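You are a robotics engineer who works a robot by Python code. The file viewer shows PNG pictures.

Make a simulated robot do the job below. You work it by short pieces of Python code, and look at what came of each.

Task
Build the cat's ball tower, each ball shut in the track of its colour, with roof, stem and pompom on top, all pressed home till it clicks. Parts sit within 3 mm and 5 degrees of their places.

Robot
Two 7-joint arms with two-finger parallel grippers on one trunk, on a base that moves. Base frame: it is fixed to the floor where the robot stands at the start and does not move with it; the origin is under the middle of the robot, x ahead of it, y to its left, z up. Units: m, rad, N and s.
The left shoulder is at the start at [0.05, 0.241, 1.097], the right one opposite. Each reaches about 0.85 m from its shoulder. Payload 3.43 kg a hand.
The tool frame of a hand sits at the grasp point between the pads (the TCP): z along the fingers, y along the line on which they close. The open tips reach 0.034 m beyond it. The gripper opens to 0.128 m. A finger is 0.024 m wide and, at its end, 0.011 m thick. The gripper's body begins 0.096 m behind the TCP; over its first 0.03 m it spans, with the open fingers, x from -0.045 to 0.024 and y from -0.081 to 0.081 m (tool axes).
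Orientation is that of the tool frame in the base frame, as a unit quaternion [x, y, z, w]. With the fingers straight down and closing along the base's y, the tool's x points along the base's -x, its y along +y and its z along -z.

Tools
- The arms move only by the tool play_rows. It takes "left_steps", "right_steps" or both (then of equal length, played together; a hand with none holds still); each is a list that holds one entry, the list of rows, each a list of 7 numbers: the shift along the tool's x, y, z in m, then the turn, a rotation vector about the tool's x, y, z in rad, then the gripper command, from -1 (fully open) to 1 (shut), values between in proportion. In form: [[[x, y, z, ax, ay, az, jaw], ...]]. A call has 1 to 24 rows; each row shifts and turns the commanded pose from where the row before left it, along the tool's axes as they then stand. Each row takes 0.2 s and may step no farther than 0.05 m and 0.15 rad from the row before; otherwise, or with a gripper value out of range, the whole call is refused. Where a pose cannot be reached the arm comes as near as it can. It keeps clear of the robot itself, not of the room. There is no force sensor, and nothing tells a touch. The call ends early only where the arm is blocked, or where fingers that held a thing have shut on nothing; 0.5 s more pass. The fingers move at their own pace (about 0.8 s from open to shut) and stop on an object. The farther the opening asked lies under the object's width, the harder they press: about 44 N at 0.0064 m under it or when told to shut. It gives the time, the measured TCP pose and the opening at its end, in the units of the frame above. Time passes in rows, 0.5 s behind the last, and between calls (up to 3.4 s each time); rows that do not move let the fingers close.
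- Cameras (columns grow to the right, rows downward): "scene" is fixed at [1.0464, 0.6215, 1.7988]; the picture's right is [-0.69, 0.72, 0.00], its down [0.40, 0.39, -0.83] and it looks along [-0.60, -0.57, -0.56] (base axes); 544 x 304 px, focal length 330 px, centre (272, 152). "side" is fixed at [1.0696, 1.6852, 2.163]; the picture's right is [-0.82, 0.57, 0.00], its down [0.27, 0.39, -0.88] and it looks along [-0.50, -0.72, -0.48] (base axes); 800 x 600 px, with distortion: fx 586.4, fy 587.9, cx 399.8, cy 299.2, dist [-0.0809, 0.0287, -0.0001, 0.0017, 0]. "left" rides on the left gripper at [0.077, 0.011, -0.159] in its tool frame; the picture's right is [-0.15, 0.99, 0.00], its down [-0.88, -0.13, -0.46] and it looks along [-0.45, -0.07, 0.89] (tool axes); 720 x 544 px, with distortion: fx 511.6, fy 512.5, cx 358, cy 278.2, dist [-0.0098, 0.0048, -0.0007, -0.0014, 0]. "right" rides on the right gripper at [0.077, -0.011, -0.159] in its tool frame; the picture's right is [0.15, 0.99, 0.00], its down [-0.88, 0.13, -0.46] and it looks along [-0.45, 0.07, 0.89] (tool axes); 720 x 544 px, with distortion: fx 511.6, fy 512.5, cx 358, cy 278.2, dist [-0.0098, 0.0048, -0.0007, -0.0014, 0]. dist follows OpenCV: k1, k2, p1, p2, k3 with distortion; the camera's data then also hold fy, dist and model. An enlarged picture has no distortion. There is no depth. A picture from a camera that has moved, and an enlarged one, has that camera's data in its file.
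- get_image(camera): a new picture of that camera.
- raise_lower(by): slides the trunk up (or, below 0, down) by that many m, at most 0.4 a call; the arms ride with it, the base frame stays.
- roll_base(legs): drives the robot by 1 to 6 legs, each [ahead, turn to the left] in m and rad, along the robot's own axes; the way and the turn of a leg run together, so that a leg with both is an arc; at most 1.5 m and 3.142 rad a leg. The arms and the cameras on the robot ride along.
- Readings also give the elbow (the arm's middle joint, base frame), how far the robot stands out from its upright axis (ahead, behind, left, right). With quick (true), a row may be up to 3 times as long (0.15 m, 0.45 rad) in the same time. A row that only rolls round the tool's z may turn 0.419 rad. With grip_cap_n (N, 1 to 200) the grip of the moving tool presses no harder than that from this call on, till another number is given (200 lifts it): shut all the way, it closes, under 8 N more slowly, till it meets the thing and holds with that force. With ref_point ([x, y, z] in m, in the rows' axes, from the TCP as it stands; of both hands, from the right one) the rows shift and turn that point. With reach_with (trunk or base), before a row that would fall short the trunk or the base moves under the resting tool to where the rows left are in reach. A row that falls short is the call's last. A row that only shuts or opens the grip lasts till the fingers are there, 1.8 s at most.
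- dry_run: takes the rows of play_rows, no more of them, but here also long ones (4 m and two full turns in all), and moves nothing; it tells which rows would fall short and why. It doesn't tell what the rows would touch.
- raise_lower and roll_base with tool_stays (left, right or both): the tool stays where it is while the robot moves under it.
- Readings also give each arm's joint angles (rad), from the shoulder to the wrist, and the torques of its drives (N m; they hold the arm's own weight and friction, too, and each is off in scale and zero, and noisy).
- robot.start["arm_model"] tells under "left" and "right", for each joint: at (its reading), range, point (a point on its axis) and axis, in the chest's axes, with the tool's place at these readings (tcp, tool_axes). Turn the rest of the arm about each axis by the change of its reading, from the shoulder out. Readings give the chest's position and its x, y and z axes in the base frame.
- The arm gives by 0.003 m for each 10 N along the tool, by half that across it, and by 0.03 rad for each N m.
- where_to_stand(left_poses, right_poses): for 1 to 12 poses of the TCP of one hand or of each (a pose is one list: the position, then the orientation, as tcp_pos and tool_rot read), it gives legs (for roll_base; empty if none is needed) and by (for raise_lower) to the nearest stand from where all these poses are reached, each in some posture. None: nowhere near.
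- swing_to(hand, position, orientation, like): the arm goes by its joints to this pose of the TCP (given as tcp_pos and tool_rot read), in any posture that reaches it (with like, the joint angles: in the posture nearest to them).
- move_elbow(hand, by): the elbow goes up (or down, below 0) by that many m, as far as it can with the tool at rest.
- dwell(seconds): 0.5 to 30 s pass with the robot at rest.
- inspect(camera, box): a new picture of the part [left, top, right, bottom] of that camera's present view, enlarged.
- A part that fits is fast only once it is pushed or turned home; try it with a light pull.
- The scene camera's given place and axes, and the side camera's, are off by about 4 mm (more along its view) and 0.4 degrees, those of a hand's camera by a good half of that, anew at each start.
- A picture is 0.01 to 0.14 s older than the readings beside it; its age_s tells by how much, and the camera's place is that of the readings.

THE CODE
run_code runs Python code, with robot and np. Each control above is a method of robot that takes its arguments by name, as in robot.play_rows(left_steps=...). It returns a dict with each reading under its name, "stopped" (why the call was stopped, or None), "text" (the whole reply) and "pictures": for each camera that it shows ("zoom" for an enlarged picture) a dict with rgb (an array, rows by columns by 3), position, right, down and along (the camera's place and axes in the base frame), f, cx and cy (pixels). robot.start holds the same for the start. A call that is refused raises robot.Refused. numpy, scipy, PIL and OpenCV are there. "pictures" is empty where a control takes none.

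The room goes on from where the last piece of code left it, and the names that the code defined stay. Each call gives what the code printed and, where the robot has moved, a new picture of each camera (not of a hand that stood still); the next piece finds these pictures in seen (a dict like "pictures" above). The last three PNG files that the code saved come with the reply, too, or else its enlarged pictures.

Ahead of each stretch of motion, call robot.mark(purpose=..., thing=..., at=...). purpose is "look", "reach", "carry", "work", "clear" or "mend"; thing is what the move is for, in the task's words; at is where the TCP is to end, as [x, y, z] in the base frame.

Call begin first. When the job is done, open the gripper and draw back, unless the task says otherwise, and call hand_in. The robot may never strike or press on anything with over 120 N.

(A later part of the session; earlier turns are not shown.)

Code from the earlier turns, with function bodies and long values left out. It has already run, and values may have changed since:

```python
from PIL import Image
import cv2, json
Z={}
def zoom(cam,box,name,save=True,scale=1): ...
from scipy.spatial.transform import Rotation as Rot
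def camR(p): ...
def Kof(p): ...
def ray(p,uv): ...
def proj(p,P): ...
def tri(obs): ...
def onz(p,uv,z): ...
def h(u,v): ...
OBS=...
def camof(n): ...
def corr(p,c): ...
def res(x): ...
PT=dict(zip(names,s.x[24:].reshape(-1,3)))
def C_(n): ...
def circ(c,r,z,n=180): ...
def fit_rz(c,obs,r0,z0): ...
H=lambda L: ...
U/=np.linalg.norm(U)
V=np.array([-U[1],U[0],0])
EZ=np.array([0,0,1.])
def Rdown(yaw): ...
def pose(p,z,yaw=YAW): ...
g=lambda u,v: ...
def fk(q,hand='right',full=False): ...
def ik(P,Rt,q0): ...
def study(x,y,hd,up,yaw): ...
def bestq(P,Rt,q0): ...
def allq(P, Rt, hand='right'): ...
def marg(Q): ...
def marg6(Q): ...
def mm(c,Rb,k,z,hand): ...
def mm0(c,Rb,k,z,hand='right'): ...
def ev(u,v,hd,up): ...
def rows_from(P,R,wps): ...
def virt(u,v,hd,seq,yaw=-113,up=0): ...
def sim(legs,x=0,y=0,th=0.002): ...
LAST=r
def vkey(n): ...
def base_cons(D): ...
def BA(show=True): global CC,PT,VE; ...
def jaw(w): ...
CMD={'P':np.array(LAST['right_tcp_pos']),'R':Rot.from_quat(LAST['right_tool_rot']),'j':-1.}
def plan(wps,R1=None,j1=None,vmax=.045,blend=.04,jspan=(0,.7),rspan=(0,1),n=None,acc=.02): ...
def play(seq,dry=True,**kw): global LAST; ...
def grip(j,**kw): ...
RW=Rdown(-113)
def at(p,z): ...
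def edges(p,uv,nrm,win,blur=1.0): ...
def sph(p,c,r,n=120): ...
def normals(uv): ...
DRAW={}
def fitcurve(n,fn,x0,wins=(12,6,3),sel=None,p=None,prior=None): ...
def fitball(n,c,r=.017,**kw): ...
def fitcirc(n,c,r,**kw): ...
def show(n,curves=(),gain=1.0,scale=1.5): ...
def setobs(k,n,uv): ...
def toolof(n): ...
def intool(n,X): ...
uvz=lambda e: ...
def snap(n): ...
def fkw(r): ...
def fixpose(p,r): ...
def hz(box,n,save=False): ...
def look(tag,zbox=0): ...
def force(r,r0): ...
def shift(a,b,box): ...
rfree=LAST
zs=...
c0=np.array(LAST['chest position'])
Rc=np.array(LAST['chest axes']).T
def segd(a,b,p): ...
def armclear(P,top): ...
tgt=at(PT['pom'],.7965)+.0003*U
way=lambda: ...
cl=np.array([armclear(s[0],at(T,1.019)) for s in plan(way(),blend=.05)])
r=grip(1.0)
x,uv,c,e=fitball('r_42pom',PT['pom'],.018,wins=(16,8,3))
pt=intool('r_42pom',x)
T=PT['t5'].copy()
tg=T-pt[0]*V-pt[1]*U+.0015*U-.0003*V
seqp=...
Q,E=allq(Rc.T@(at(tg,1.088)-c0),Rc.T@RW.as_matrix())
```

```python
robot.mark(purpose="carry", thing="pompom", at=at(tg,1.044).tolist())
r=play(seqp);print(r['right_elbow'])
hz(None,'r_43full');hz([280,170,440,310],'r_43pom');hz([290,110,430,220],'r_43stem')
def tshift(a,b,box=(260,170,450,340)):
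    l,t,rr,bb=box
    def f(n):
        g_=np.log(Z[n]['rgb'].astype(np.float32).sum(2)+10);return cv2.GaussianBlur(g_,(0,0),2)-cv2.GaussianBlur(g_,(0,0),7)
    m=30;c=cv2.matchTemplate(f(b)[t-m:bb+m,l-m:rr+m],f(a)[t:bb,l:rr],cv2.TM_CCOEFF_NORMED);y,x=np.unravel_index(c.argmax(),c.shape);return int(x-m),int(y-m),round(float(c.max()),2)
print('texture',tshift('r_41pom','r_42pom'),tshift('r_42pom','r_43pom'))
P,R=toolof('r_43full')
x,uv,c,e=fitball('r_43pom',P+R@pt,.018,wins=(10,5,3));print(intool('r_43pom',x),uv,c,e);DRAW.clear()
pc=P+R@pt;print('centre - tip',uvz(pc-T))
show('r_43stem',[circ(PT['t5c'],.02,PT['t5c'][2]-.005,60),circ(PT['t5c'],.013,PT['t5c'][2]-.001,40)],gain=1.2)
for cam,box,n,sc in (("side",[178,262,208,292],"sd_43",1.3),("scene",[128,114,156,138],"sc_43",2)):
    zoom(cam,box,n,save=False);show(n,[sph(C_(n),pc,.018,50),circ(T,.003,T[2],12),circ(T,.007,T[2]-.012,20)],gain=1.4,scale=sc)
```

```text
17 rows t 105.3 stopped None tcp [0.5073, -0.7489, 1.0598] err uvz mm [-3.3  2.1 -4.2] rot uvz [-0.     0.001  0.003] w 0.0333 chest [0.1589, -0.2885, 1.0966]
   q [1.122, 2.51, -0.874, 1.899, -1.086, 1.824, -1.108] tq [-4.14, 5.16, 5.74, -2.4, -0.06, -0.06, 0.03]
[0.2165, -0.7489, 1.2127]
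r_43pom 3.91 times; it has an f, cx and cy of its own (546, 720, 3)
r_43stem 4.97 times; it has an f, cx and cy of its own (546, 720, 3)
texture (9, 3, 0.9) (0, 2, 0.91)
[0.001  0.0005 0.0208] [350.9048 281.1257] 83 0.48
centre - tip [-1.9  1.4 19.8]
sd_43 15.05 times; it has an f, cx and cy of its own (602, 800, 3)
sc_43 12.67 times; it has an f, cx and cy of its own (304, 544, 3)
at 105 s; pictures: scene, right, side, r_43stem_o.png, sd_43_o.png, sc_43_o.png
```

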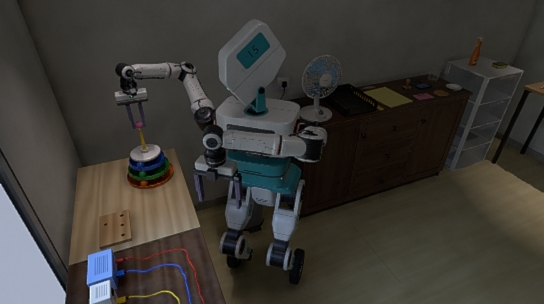

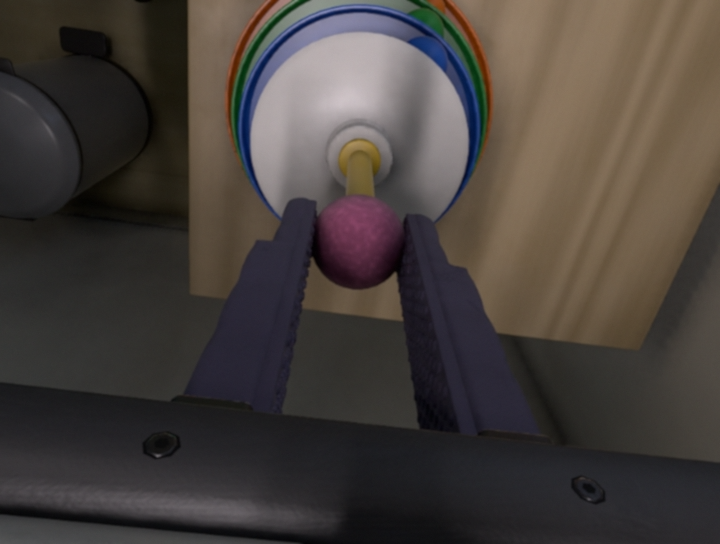

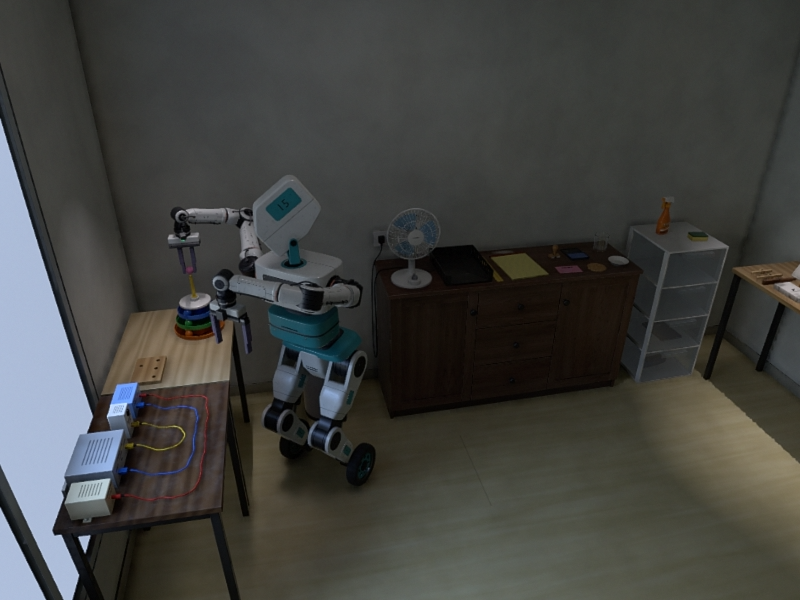

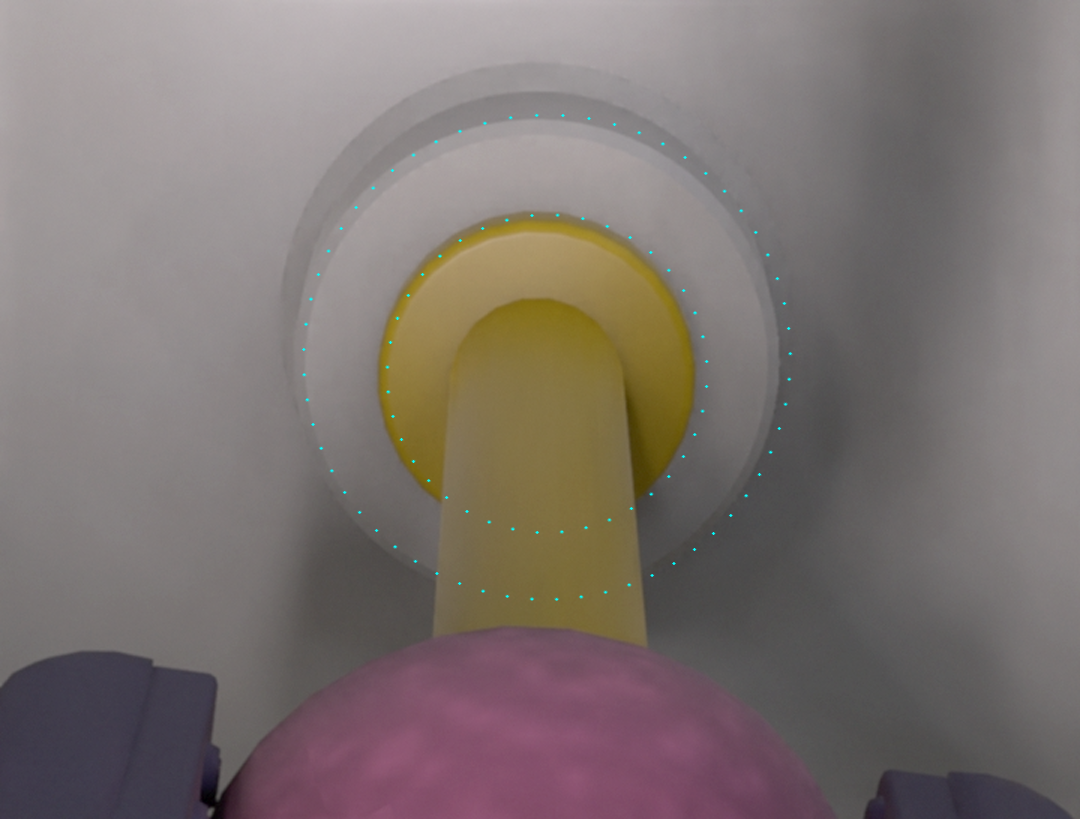

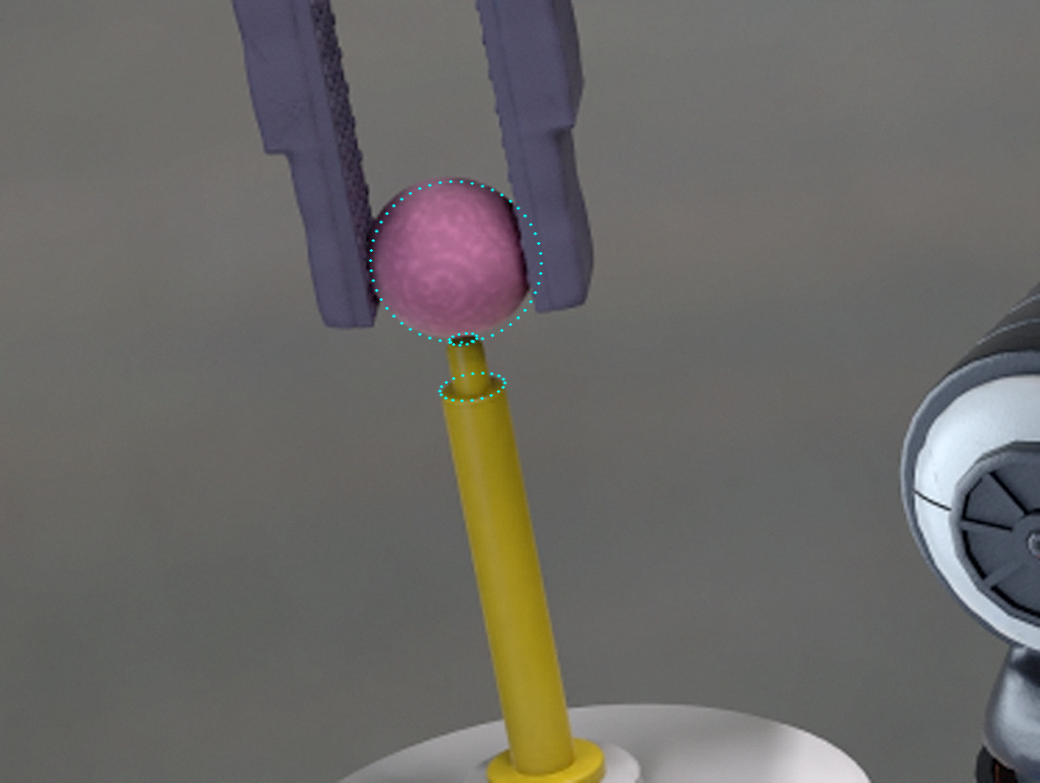

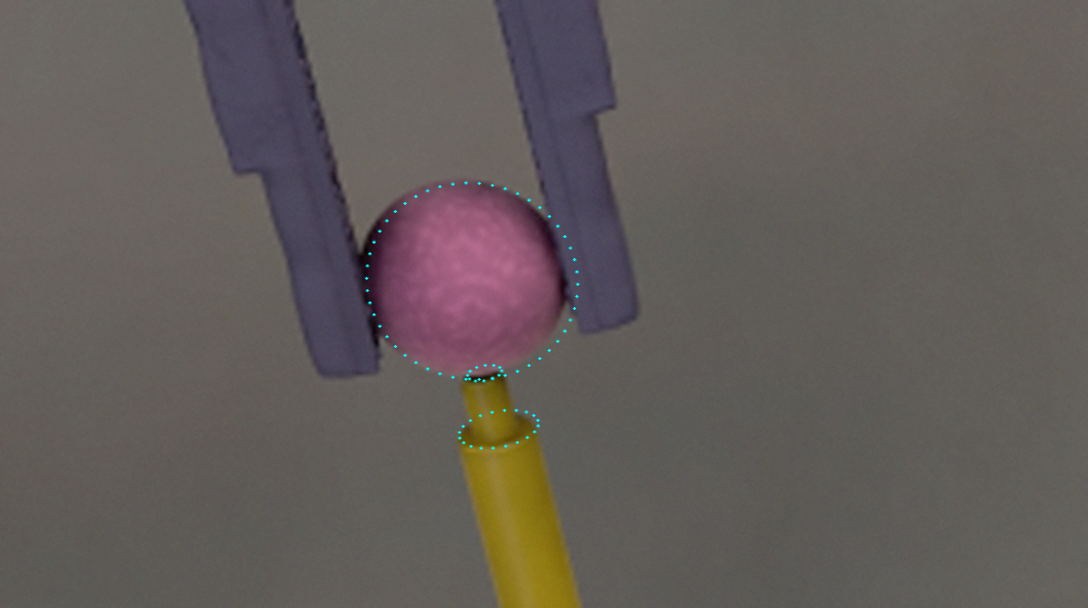

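```python
rfree=LAST
Pn=CMD['P']+.0014*U-.0016*V
r=play([(at(Pn,1.0632),CMD['R'],1.),(at(Pn,1.0612),CMD['R'],1.),(at(Pn,1.0585),CMD['R'],1.),(at(Pn,1.0555),CMD['R'],1.)])
hz(None,'r_44full');hz([280,170,440,310],'r_44pom');hz([290,110,430,220],'r_44stem')
P,R=toolof('r_44full');pc=P+R@pt;print('centre - tip',uvz(pc-T),force(r,rfree),'texture',tshift('r_43pom','r_44pom'))
show('r_44stem',[circ(PT['t5c'],.02,PT['t5c'][2]-.005,60),circ(PT['t5c'],.013,PT['t5c'][2]-.001,40)],gain=1.2)
for cam,box,n,sc in (("side",[178,262,208,292],"sd_44",1.3),("scene",[128,114,156,138],"sc_44",2)):
    zoom(cam,box,n,save=False);show(n,[],gain=1.4,scale=sc)
```

```text
4 rows t 106.4 stopped None tcp [0.5092, -0.7531, 1.0546] err uvz mm [-1.3  0.5 -0.9] rot uvz [ 0.    -0.002 -0.   ] w 0.0333 chest [0.1588, -0.2886, 1.0966]
   q [1.129, 2.506, -0.894, 1.897, -1.1, 1.813, -1.115] tq [-4.11, 4.94, 5.58, -2.13, -0.02, -0.03, -0.02]
r_44pom 3.91 times; it has an f, cx and cy of its own (546, 720, 3)
r_44stem 4.97 times; it has an f, cx and cy of its own (546, 720, 3)
centre - tip [ 1.3 -1.4 14.9] [ 0.2 -0.2  0.8] texture (0, 0, 0.98)
sd_44 15.05 times; it has an f, cx and cy of its own (602, 800, 3)
sc_44 12.67 times; it has an f, cx and cy of its own (304, 544, 3)
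at 106 s; pictures: scene, right, side, r_44stem_o.png, sd_44_o.png, sc_44_o.png
```

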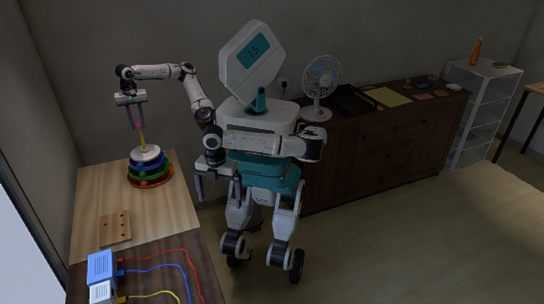

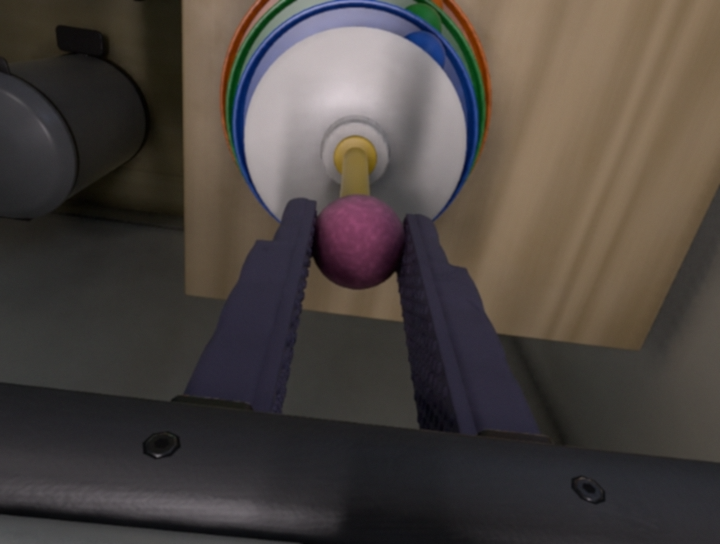

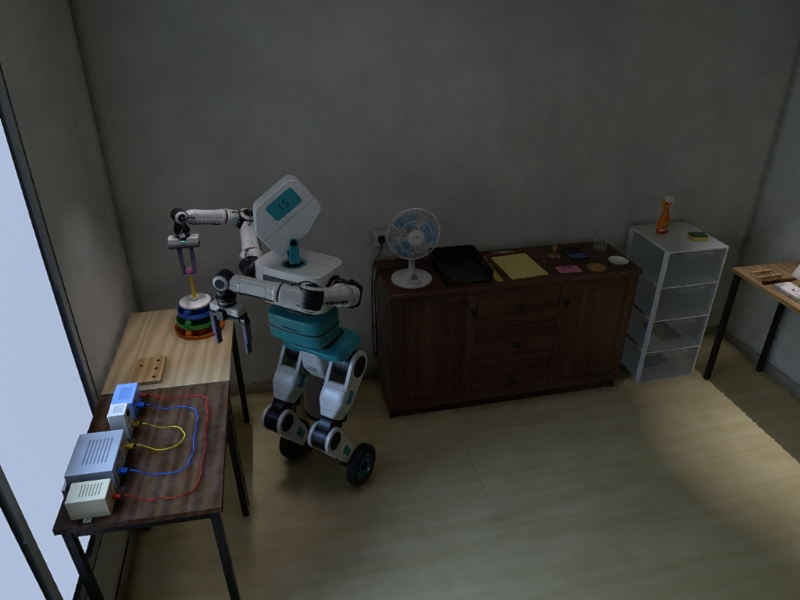

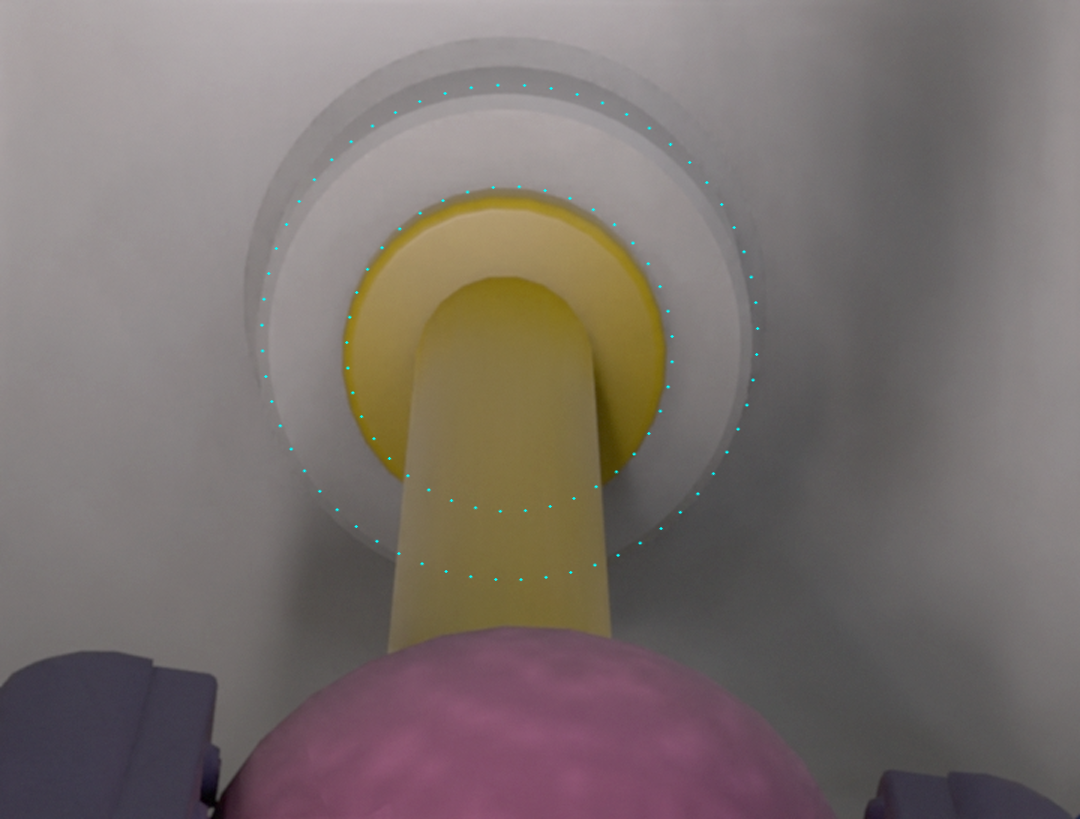

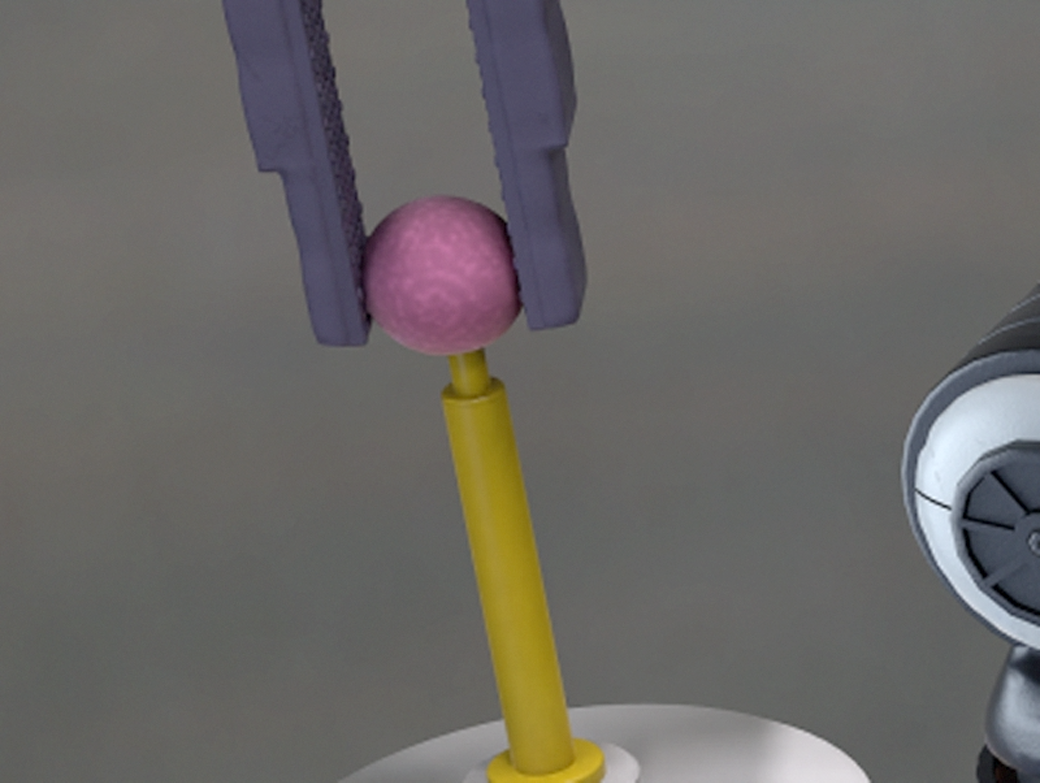

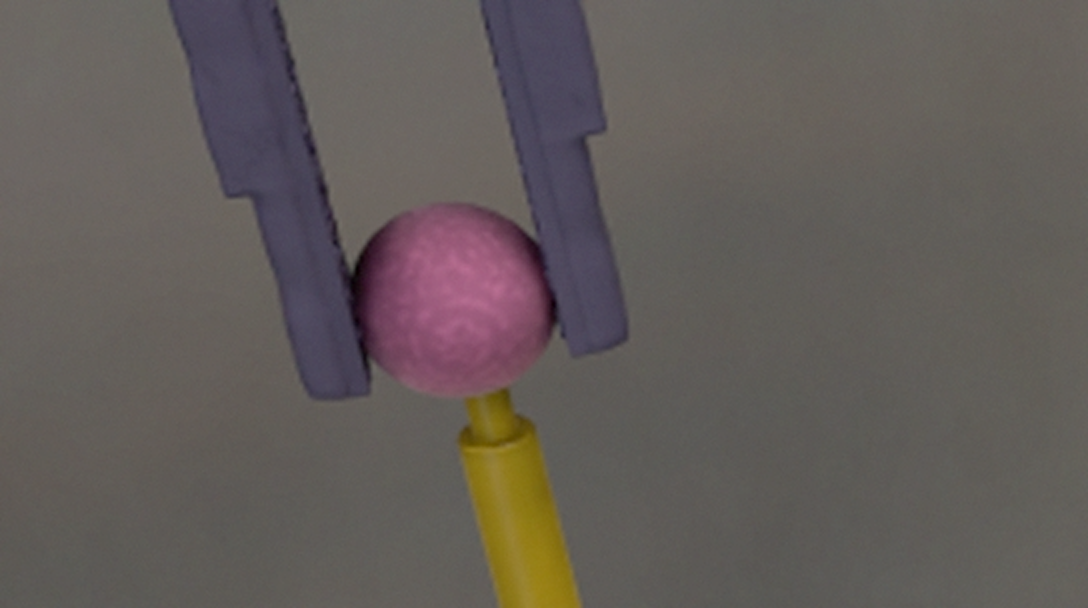

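```python
Pn=CMD['P']-.0014*U+.0007*V
r=play([(at(Pn,1.0553),CMD['R'],1.),(at(Pn,1.054),CMD['R'],1.),(at(Pn,1.0522),CMD['R'],1.),(at(Pn,1.0505),CMD['R'],1.)])
hz(None,'r_45full');hz([280,170,440,310],'r_45pom');hz([290,110,430,220],'r_45stem')
P,R=toolof('r_45full');pc=P+R@pt;print('centre - tip',uvz(pc-T),force(r,rfree),'texture',tshift('r_43pom','r_45pom'))
show('r_45stem',[circ(PT['t5c'],.02,PT['t5c'][2]-.005,60),circ(PT['t5c'],.013,PT['t5c'][2]-.001,40)],gain=1.2)
for cam,box,n,sc in (("side",[178,262,208,292],"sd_45",1.3),("scene",[128,114,156,138],"sc_45",2)):
    zoom(cam,box,n,save=False);show(n,[],gain=1.4,scale=sc)
```

```text
4 rows t 107.4 stopped None tcp [0.5084, -0.7536, 1.0505] err uvz mm [-0.5 -0.9  0. ] rot uvz [ 0.    -0.002 -0.   ] w 0.0333 chest [0.1588, -0.2886, 1.0966]
   q [1.138, 2.51, -0.906, 1.913, -1.105, 1.805, -1.112] tq [-4.15, 5.1, 5.17, -2.14, -0.02, -0.03, 0.03]
r_45pom 3.91 times; it has an f, cx and cy of its own (546, 720, 3)
r_45stem 4.97 times; it has an f, cx and cy of its own (546, 720, 3)
centre - tip [ 0.5 -2.  10.5] [0.2 0.  1.9] texture (0, 0, 0.98)
sd_45 15.05 times; it has an f, cx and cy of its own (602, 800, 3)
sc_45 12.67 times; it has an f, cx and cy of its own (304, 544, 3)
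at 107 s; pictures: scene, right, side, r_45stem_o.png, sd_45_o.png, sc_45_o.png
```

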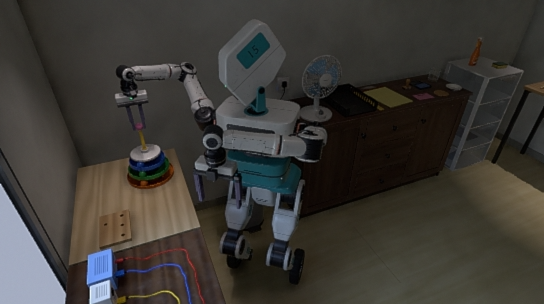

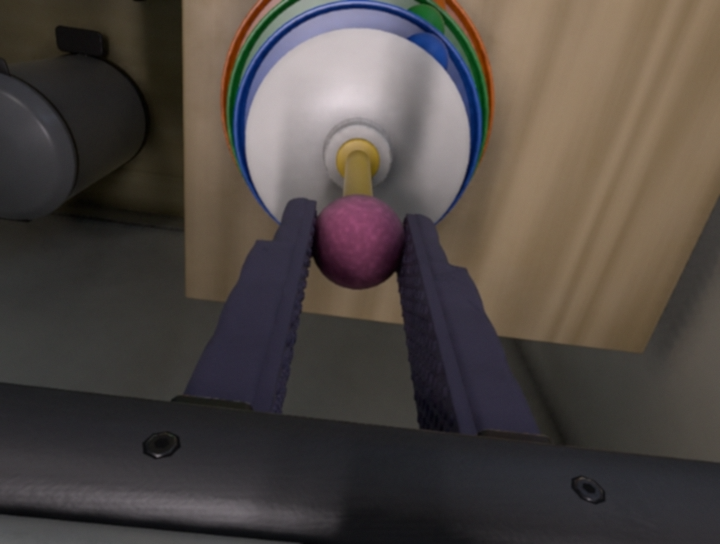

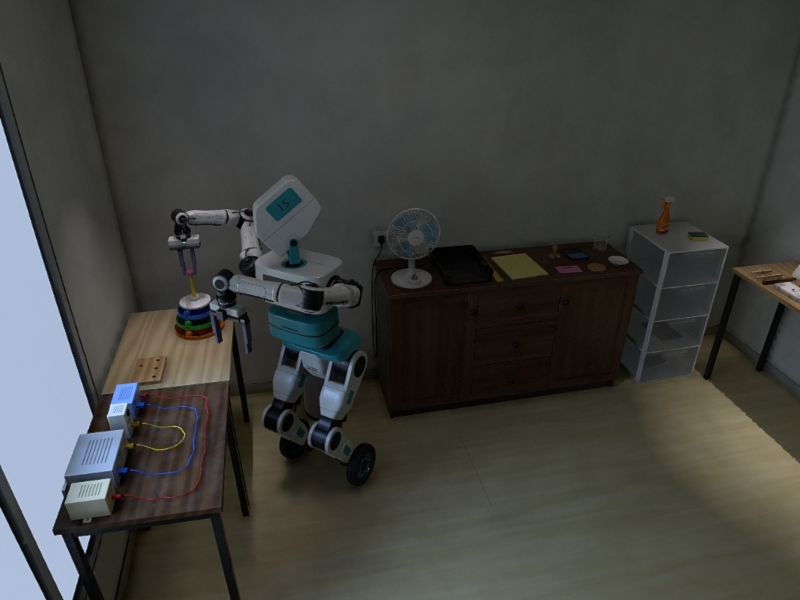

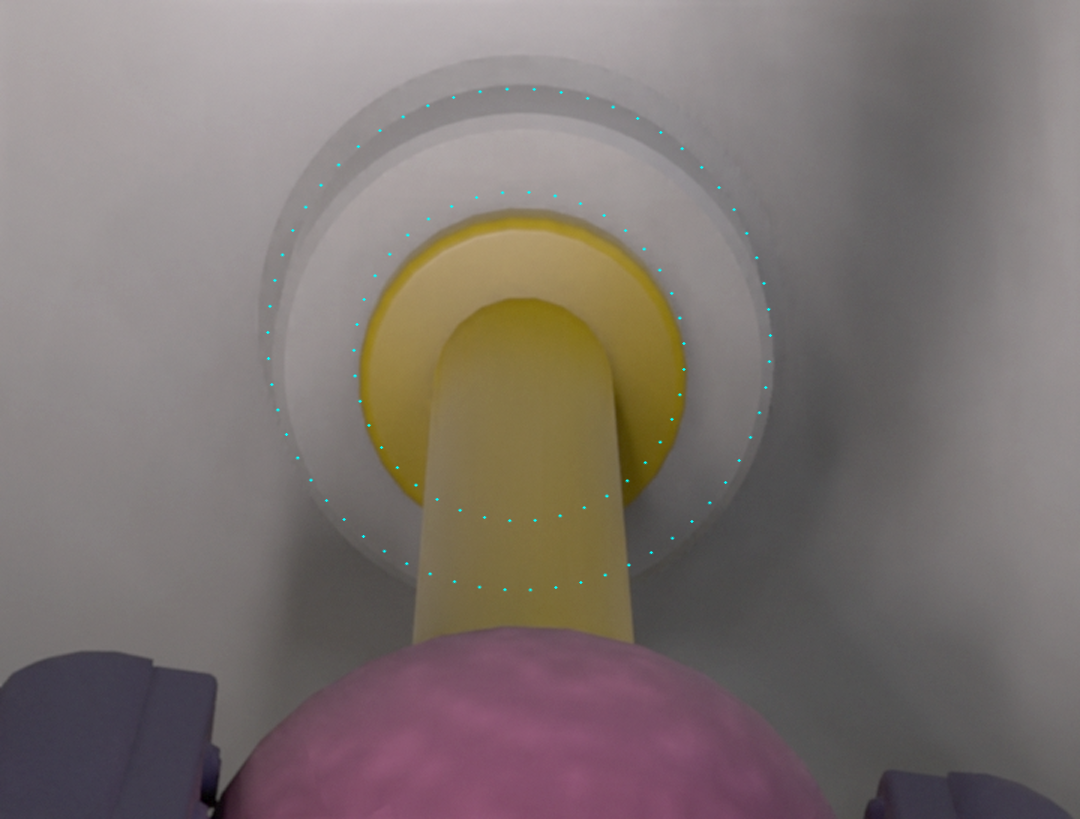

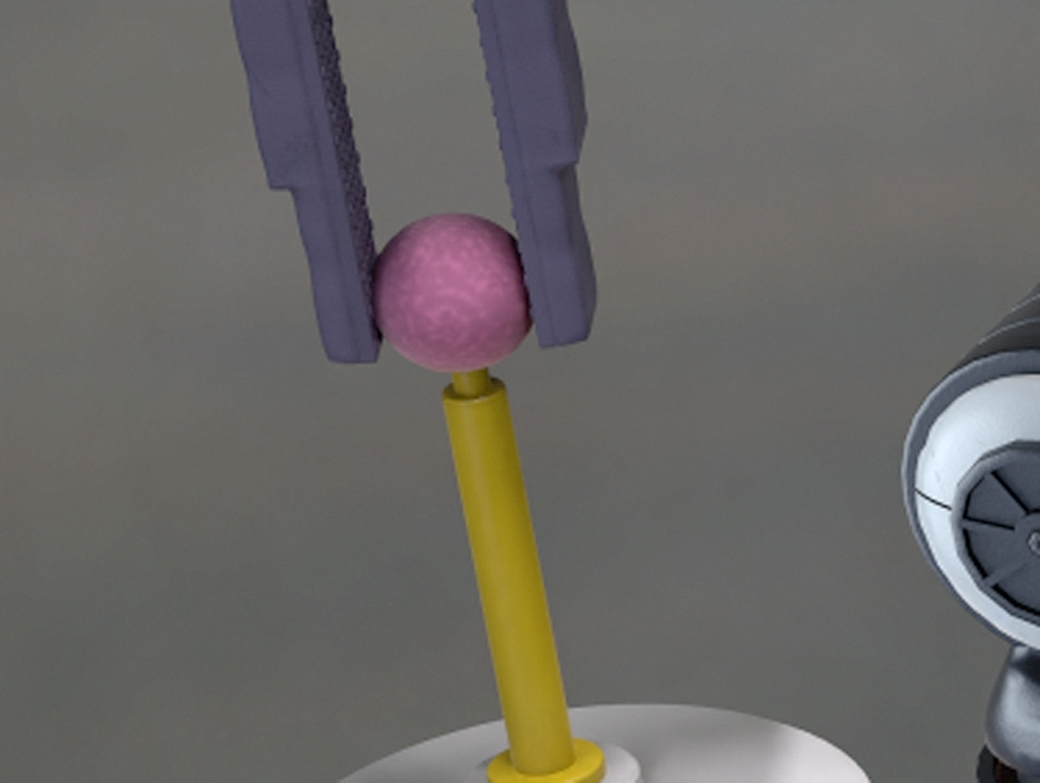

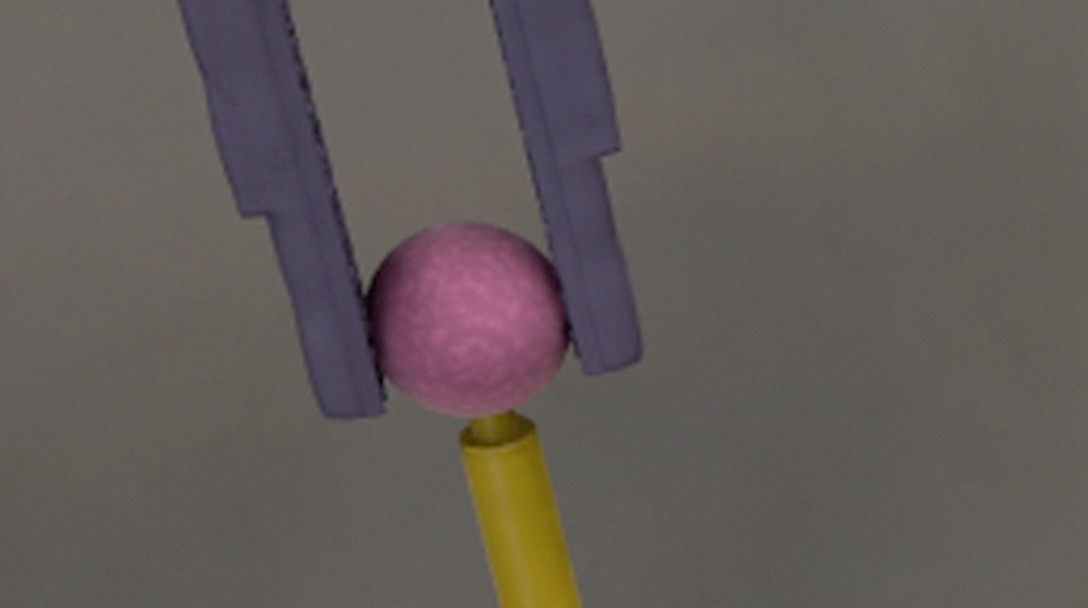

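```python
robot.mark(purpose="work", thing="pompom (press home)", at=at(CMD['P'],1.043).tolist())
r=play(plan([at(CMD['P'],1.0325)],vmax=.005));print('force on hand',force(r,rfree));zs=r['right_tcp_pos'][2]
hz([280,170,440,310],'r_46pom');P,R=toolof('r_46pom')
x,uv,c,e=fitball('r_46pom',P+R@pt,.018,wins=(16,8,3));print(intool('r_46pom',x),uv,c,e,'texture',tshift('r_43pom','r_46pom'),uvz(x-T));DRAW.clear()
look('46',10)
zoom("side",[178,262,208,292],"sd_46b",save=False);show('sd_46b',[],gain=1.4,scale=1.3)
```

```text
6 rows t 108.8 stopped None tcp [0.5075, -0.7509, 1.0411] err uvz mm [-2.4  1.2  8.6] rot uvz [-0.004 -0.019 -0.003] w 0.0333 chest [0.158, -0.285, 1.0966]
   q [1.161, 2.519, -0.939, 1.944, -1.126, 1.773, -1.105] tq [-5.0, 0.94, -1.66, 1.63, 0.74, 0.37, 0.01]
force on hand [ 2.5 -2.3 26.9]
r_46pom 3.91 times; it has an f, cx and cy of its own (546, 720, 3)
[0.001  0.0005 0.0208] [351.0693 281.1281] 94 0.49 texture (0, 0, 0.94) [-0.5 -0.5  0.7]
sd_46 9.91 times; it has an f, cx and cy of its own (602, 800, 3)
sc_46 5.43 times; it has an f, cx and cy of its own (304, 544, 3)
sd_46b 15.05 times; it has an f, cx and cy of its own (602, 800, 3)
at 109 s; pictures: scene, right, side, sd_46.png, sc_46.png, sd_46b_o.png
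```

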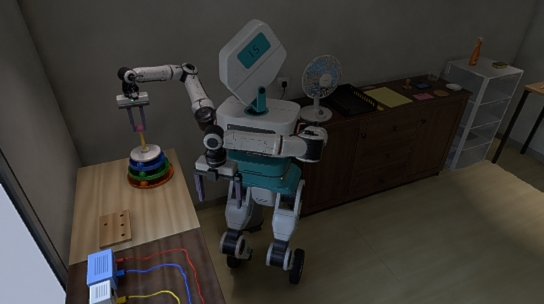

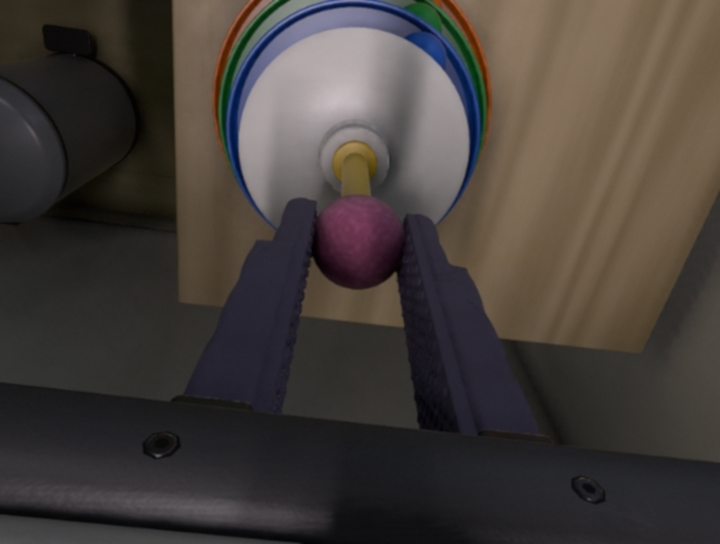

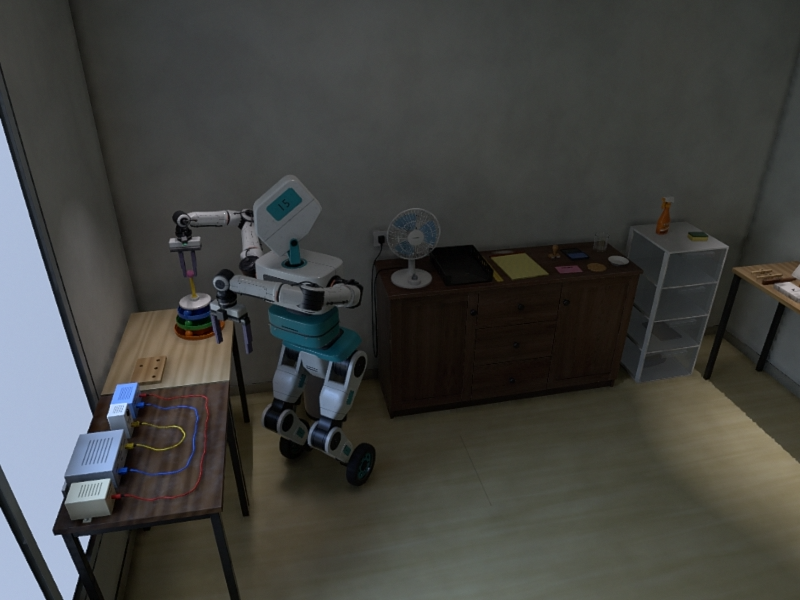

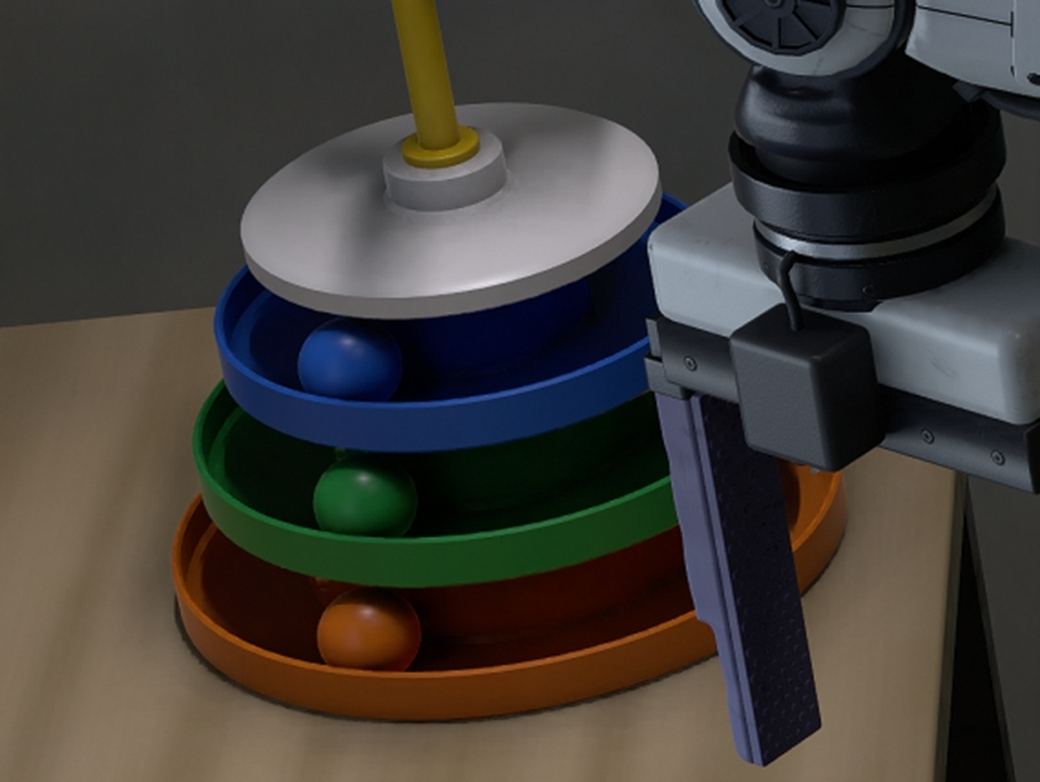

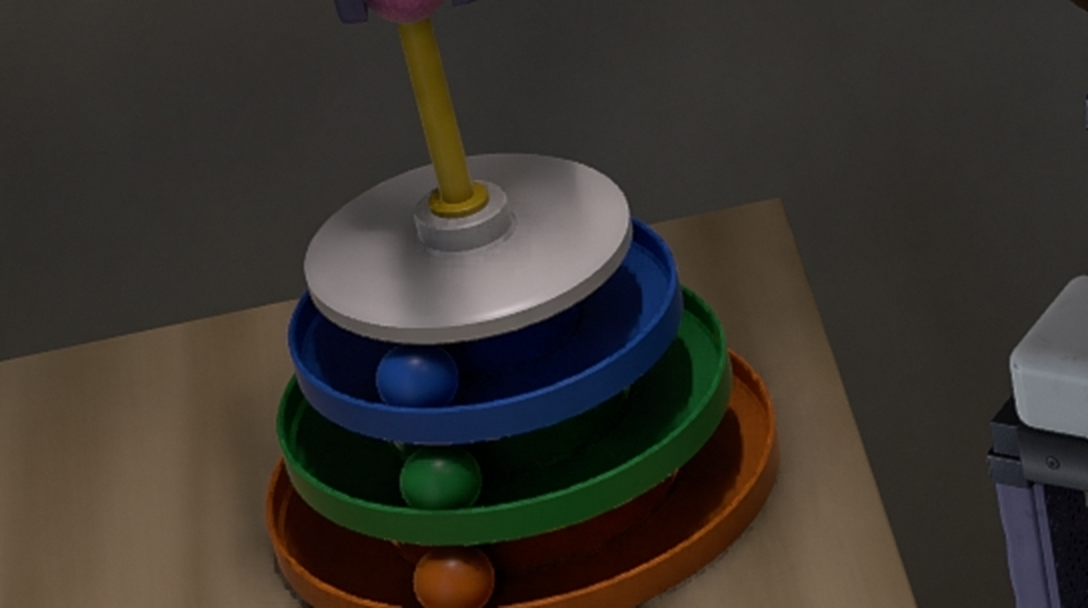

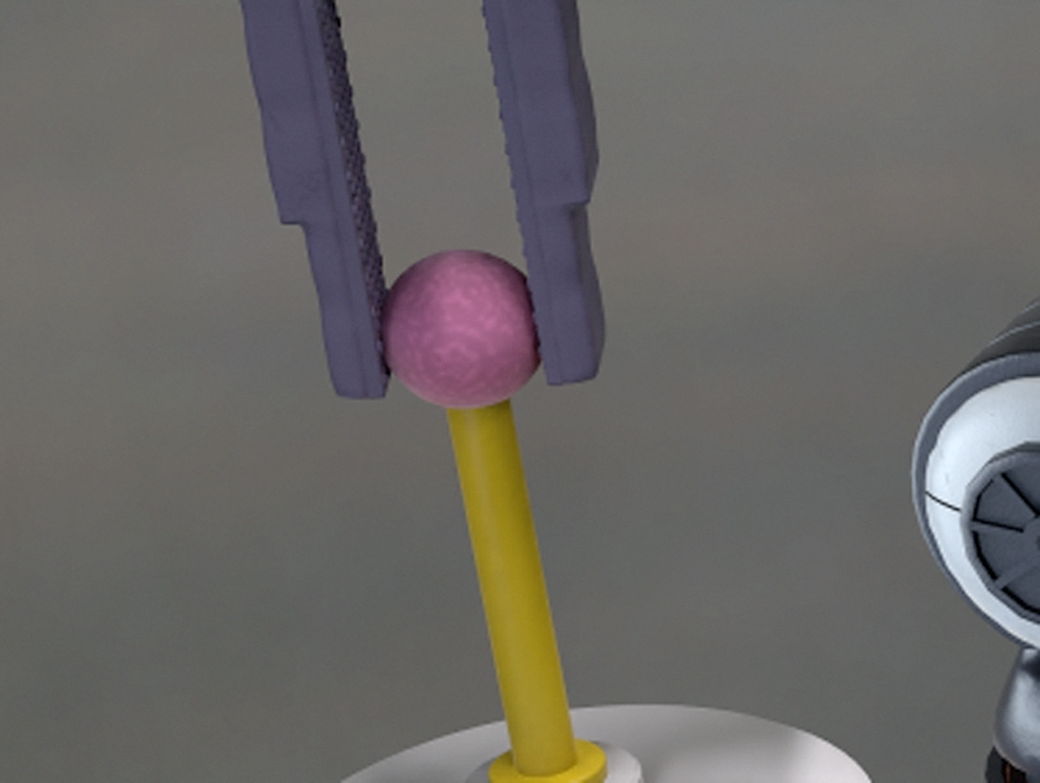

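```python
robot.mark(purpose="work", thing="pompom (light pull to check)", at=at(CMD['P'],zs+.004).tolist())
r=play(plan([at(CMD['P'],zs+.0065)],R1=Rot.from_rotvec(-.009*V)*CMD['R'],vmax=.007));print('force on hand',force(r,rfree))
look('47',10)
zoom("side",[178,262,208,292],"sd_47b",save=False);show('sd_47b',[],gain=1.4,scale=1.3)
print('orange',shift('sd_46','sd_47',(135,430,230,530)),'blue',shift('sd_46','sd_47',(160,240,220,330)),'roof',shift('sd_46','sd_47',(180,130,280,225)),'stem',shift('sd_46','sd_47',(275,70,400,160)),'pompom (1.52x)',shift('sd_46b','sd_47b',(290,185,420,320)))
```

```text
4 rows t 109.9 stopped None tcp [0.5087, -0.7513, 1.0453] err uvz mm [-1.1  1.3 -2.3] rot uvz [ 0.004  0.002 -0.003] w 0.0333 chest [0.1593, -0.2871, 1.0967]
   q [1.148, 2.513, -0.92, 1.925, -1.11, 1.789, -1.107] tq [-4.37, 3.81, 5.55, -2.8, -0.14, -0.08, -0.02]
force on hand [-0.8  0.   1.2]
sd_47 9.91 times; it has an f, cx and cy of its own (602, 800, 3)
sc_47 5.43 times; it has an f, cx and cy of its own (304, 544, 3)
sd_47b 15.05 times; it has an f, cx and cy of its own (602, 800, 3)
orange (-0.1, 1.3, 1.0) blue (0.1, 1.3, 1.0) roof (-0.1, 1.3, 0.99) stem (0.1, 1.1, 0.99) pompom (1.52x) (-5.7, -12.8, 0.96)
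at 110 s; pictures: scene, right, side, sd_47.png, sc_47.png, sd_47b_o.png
```

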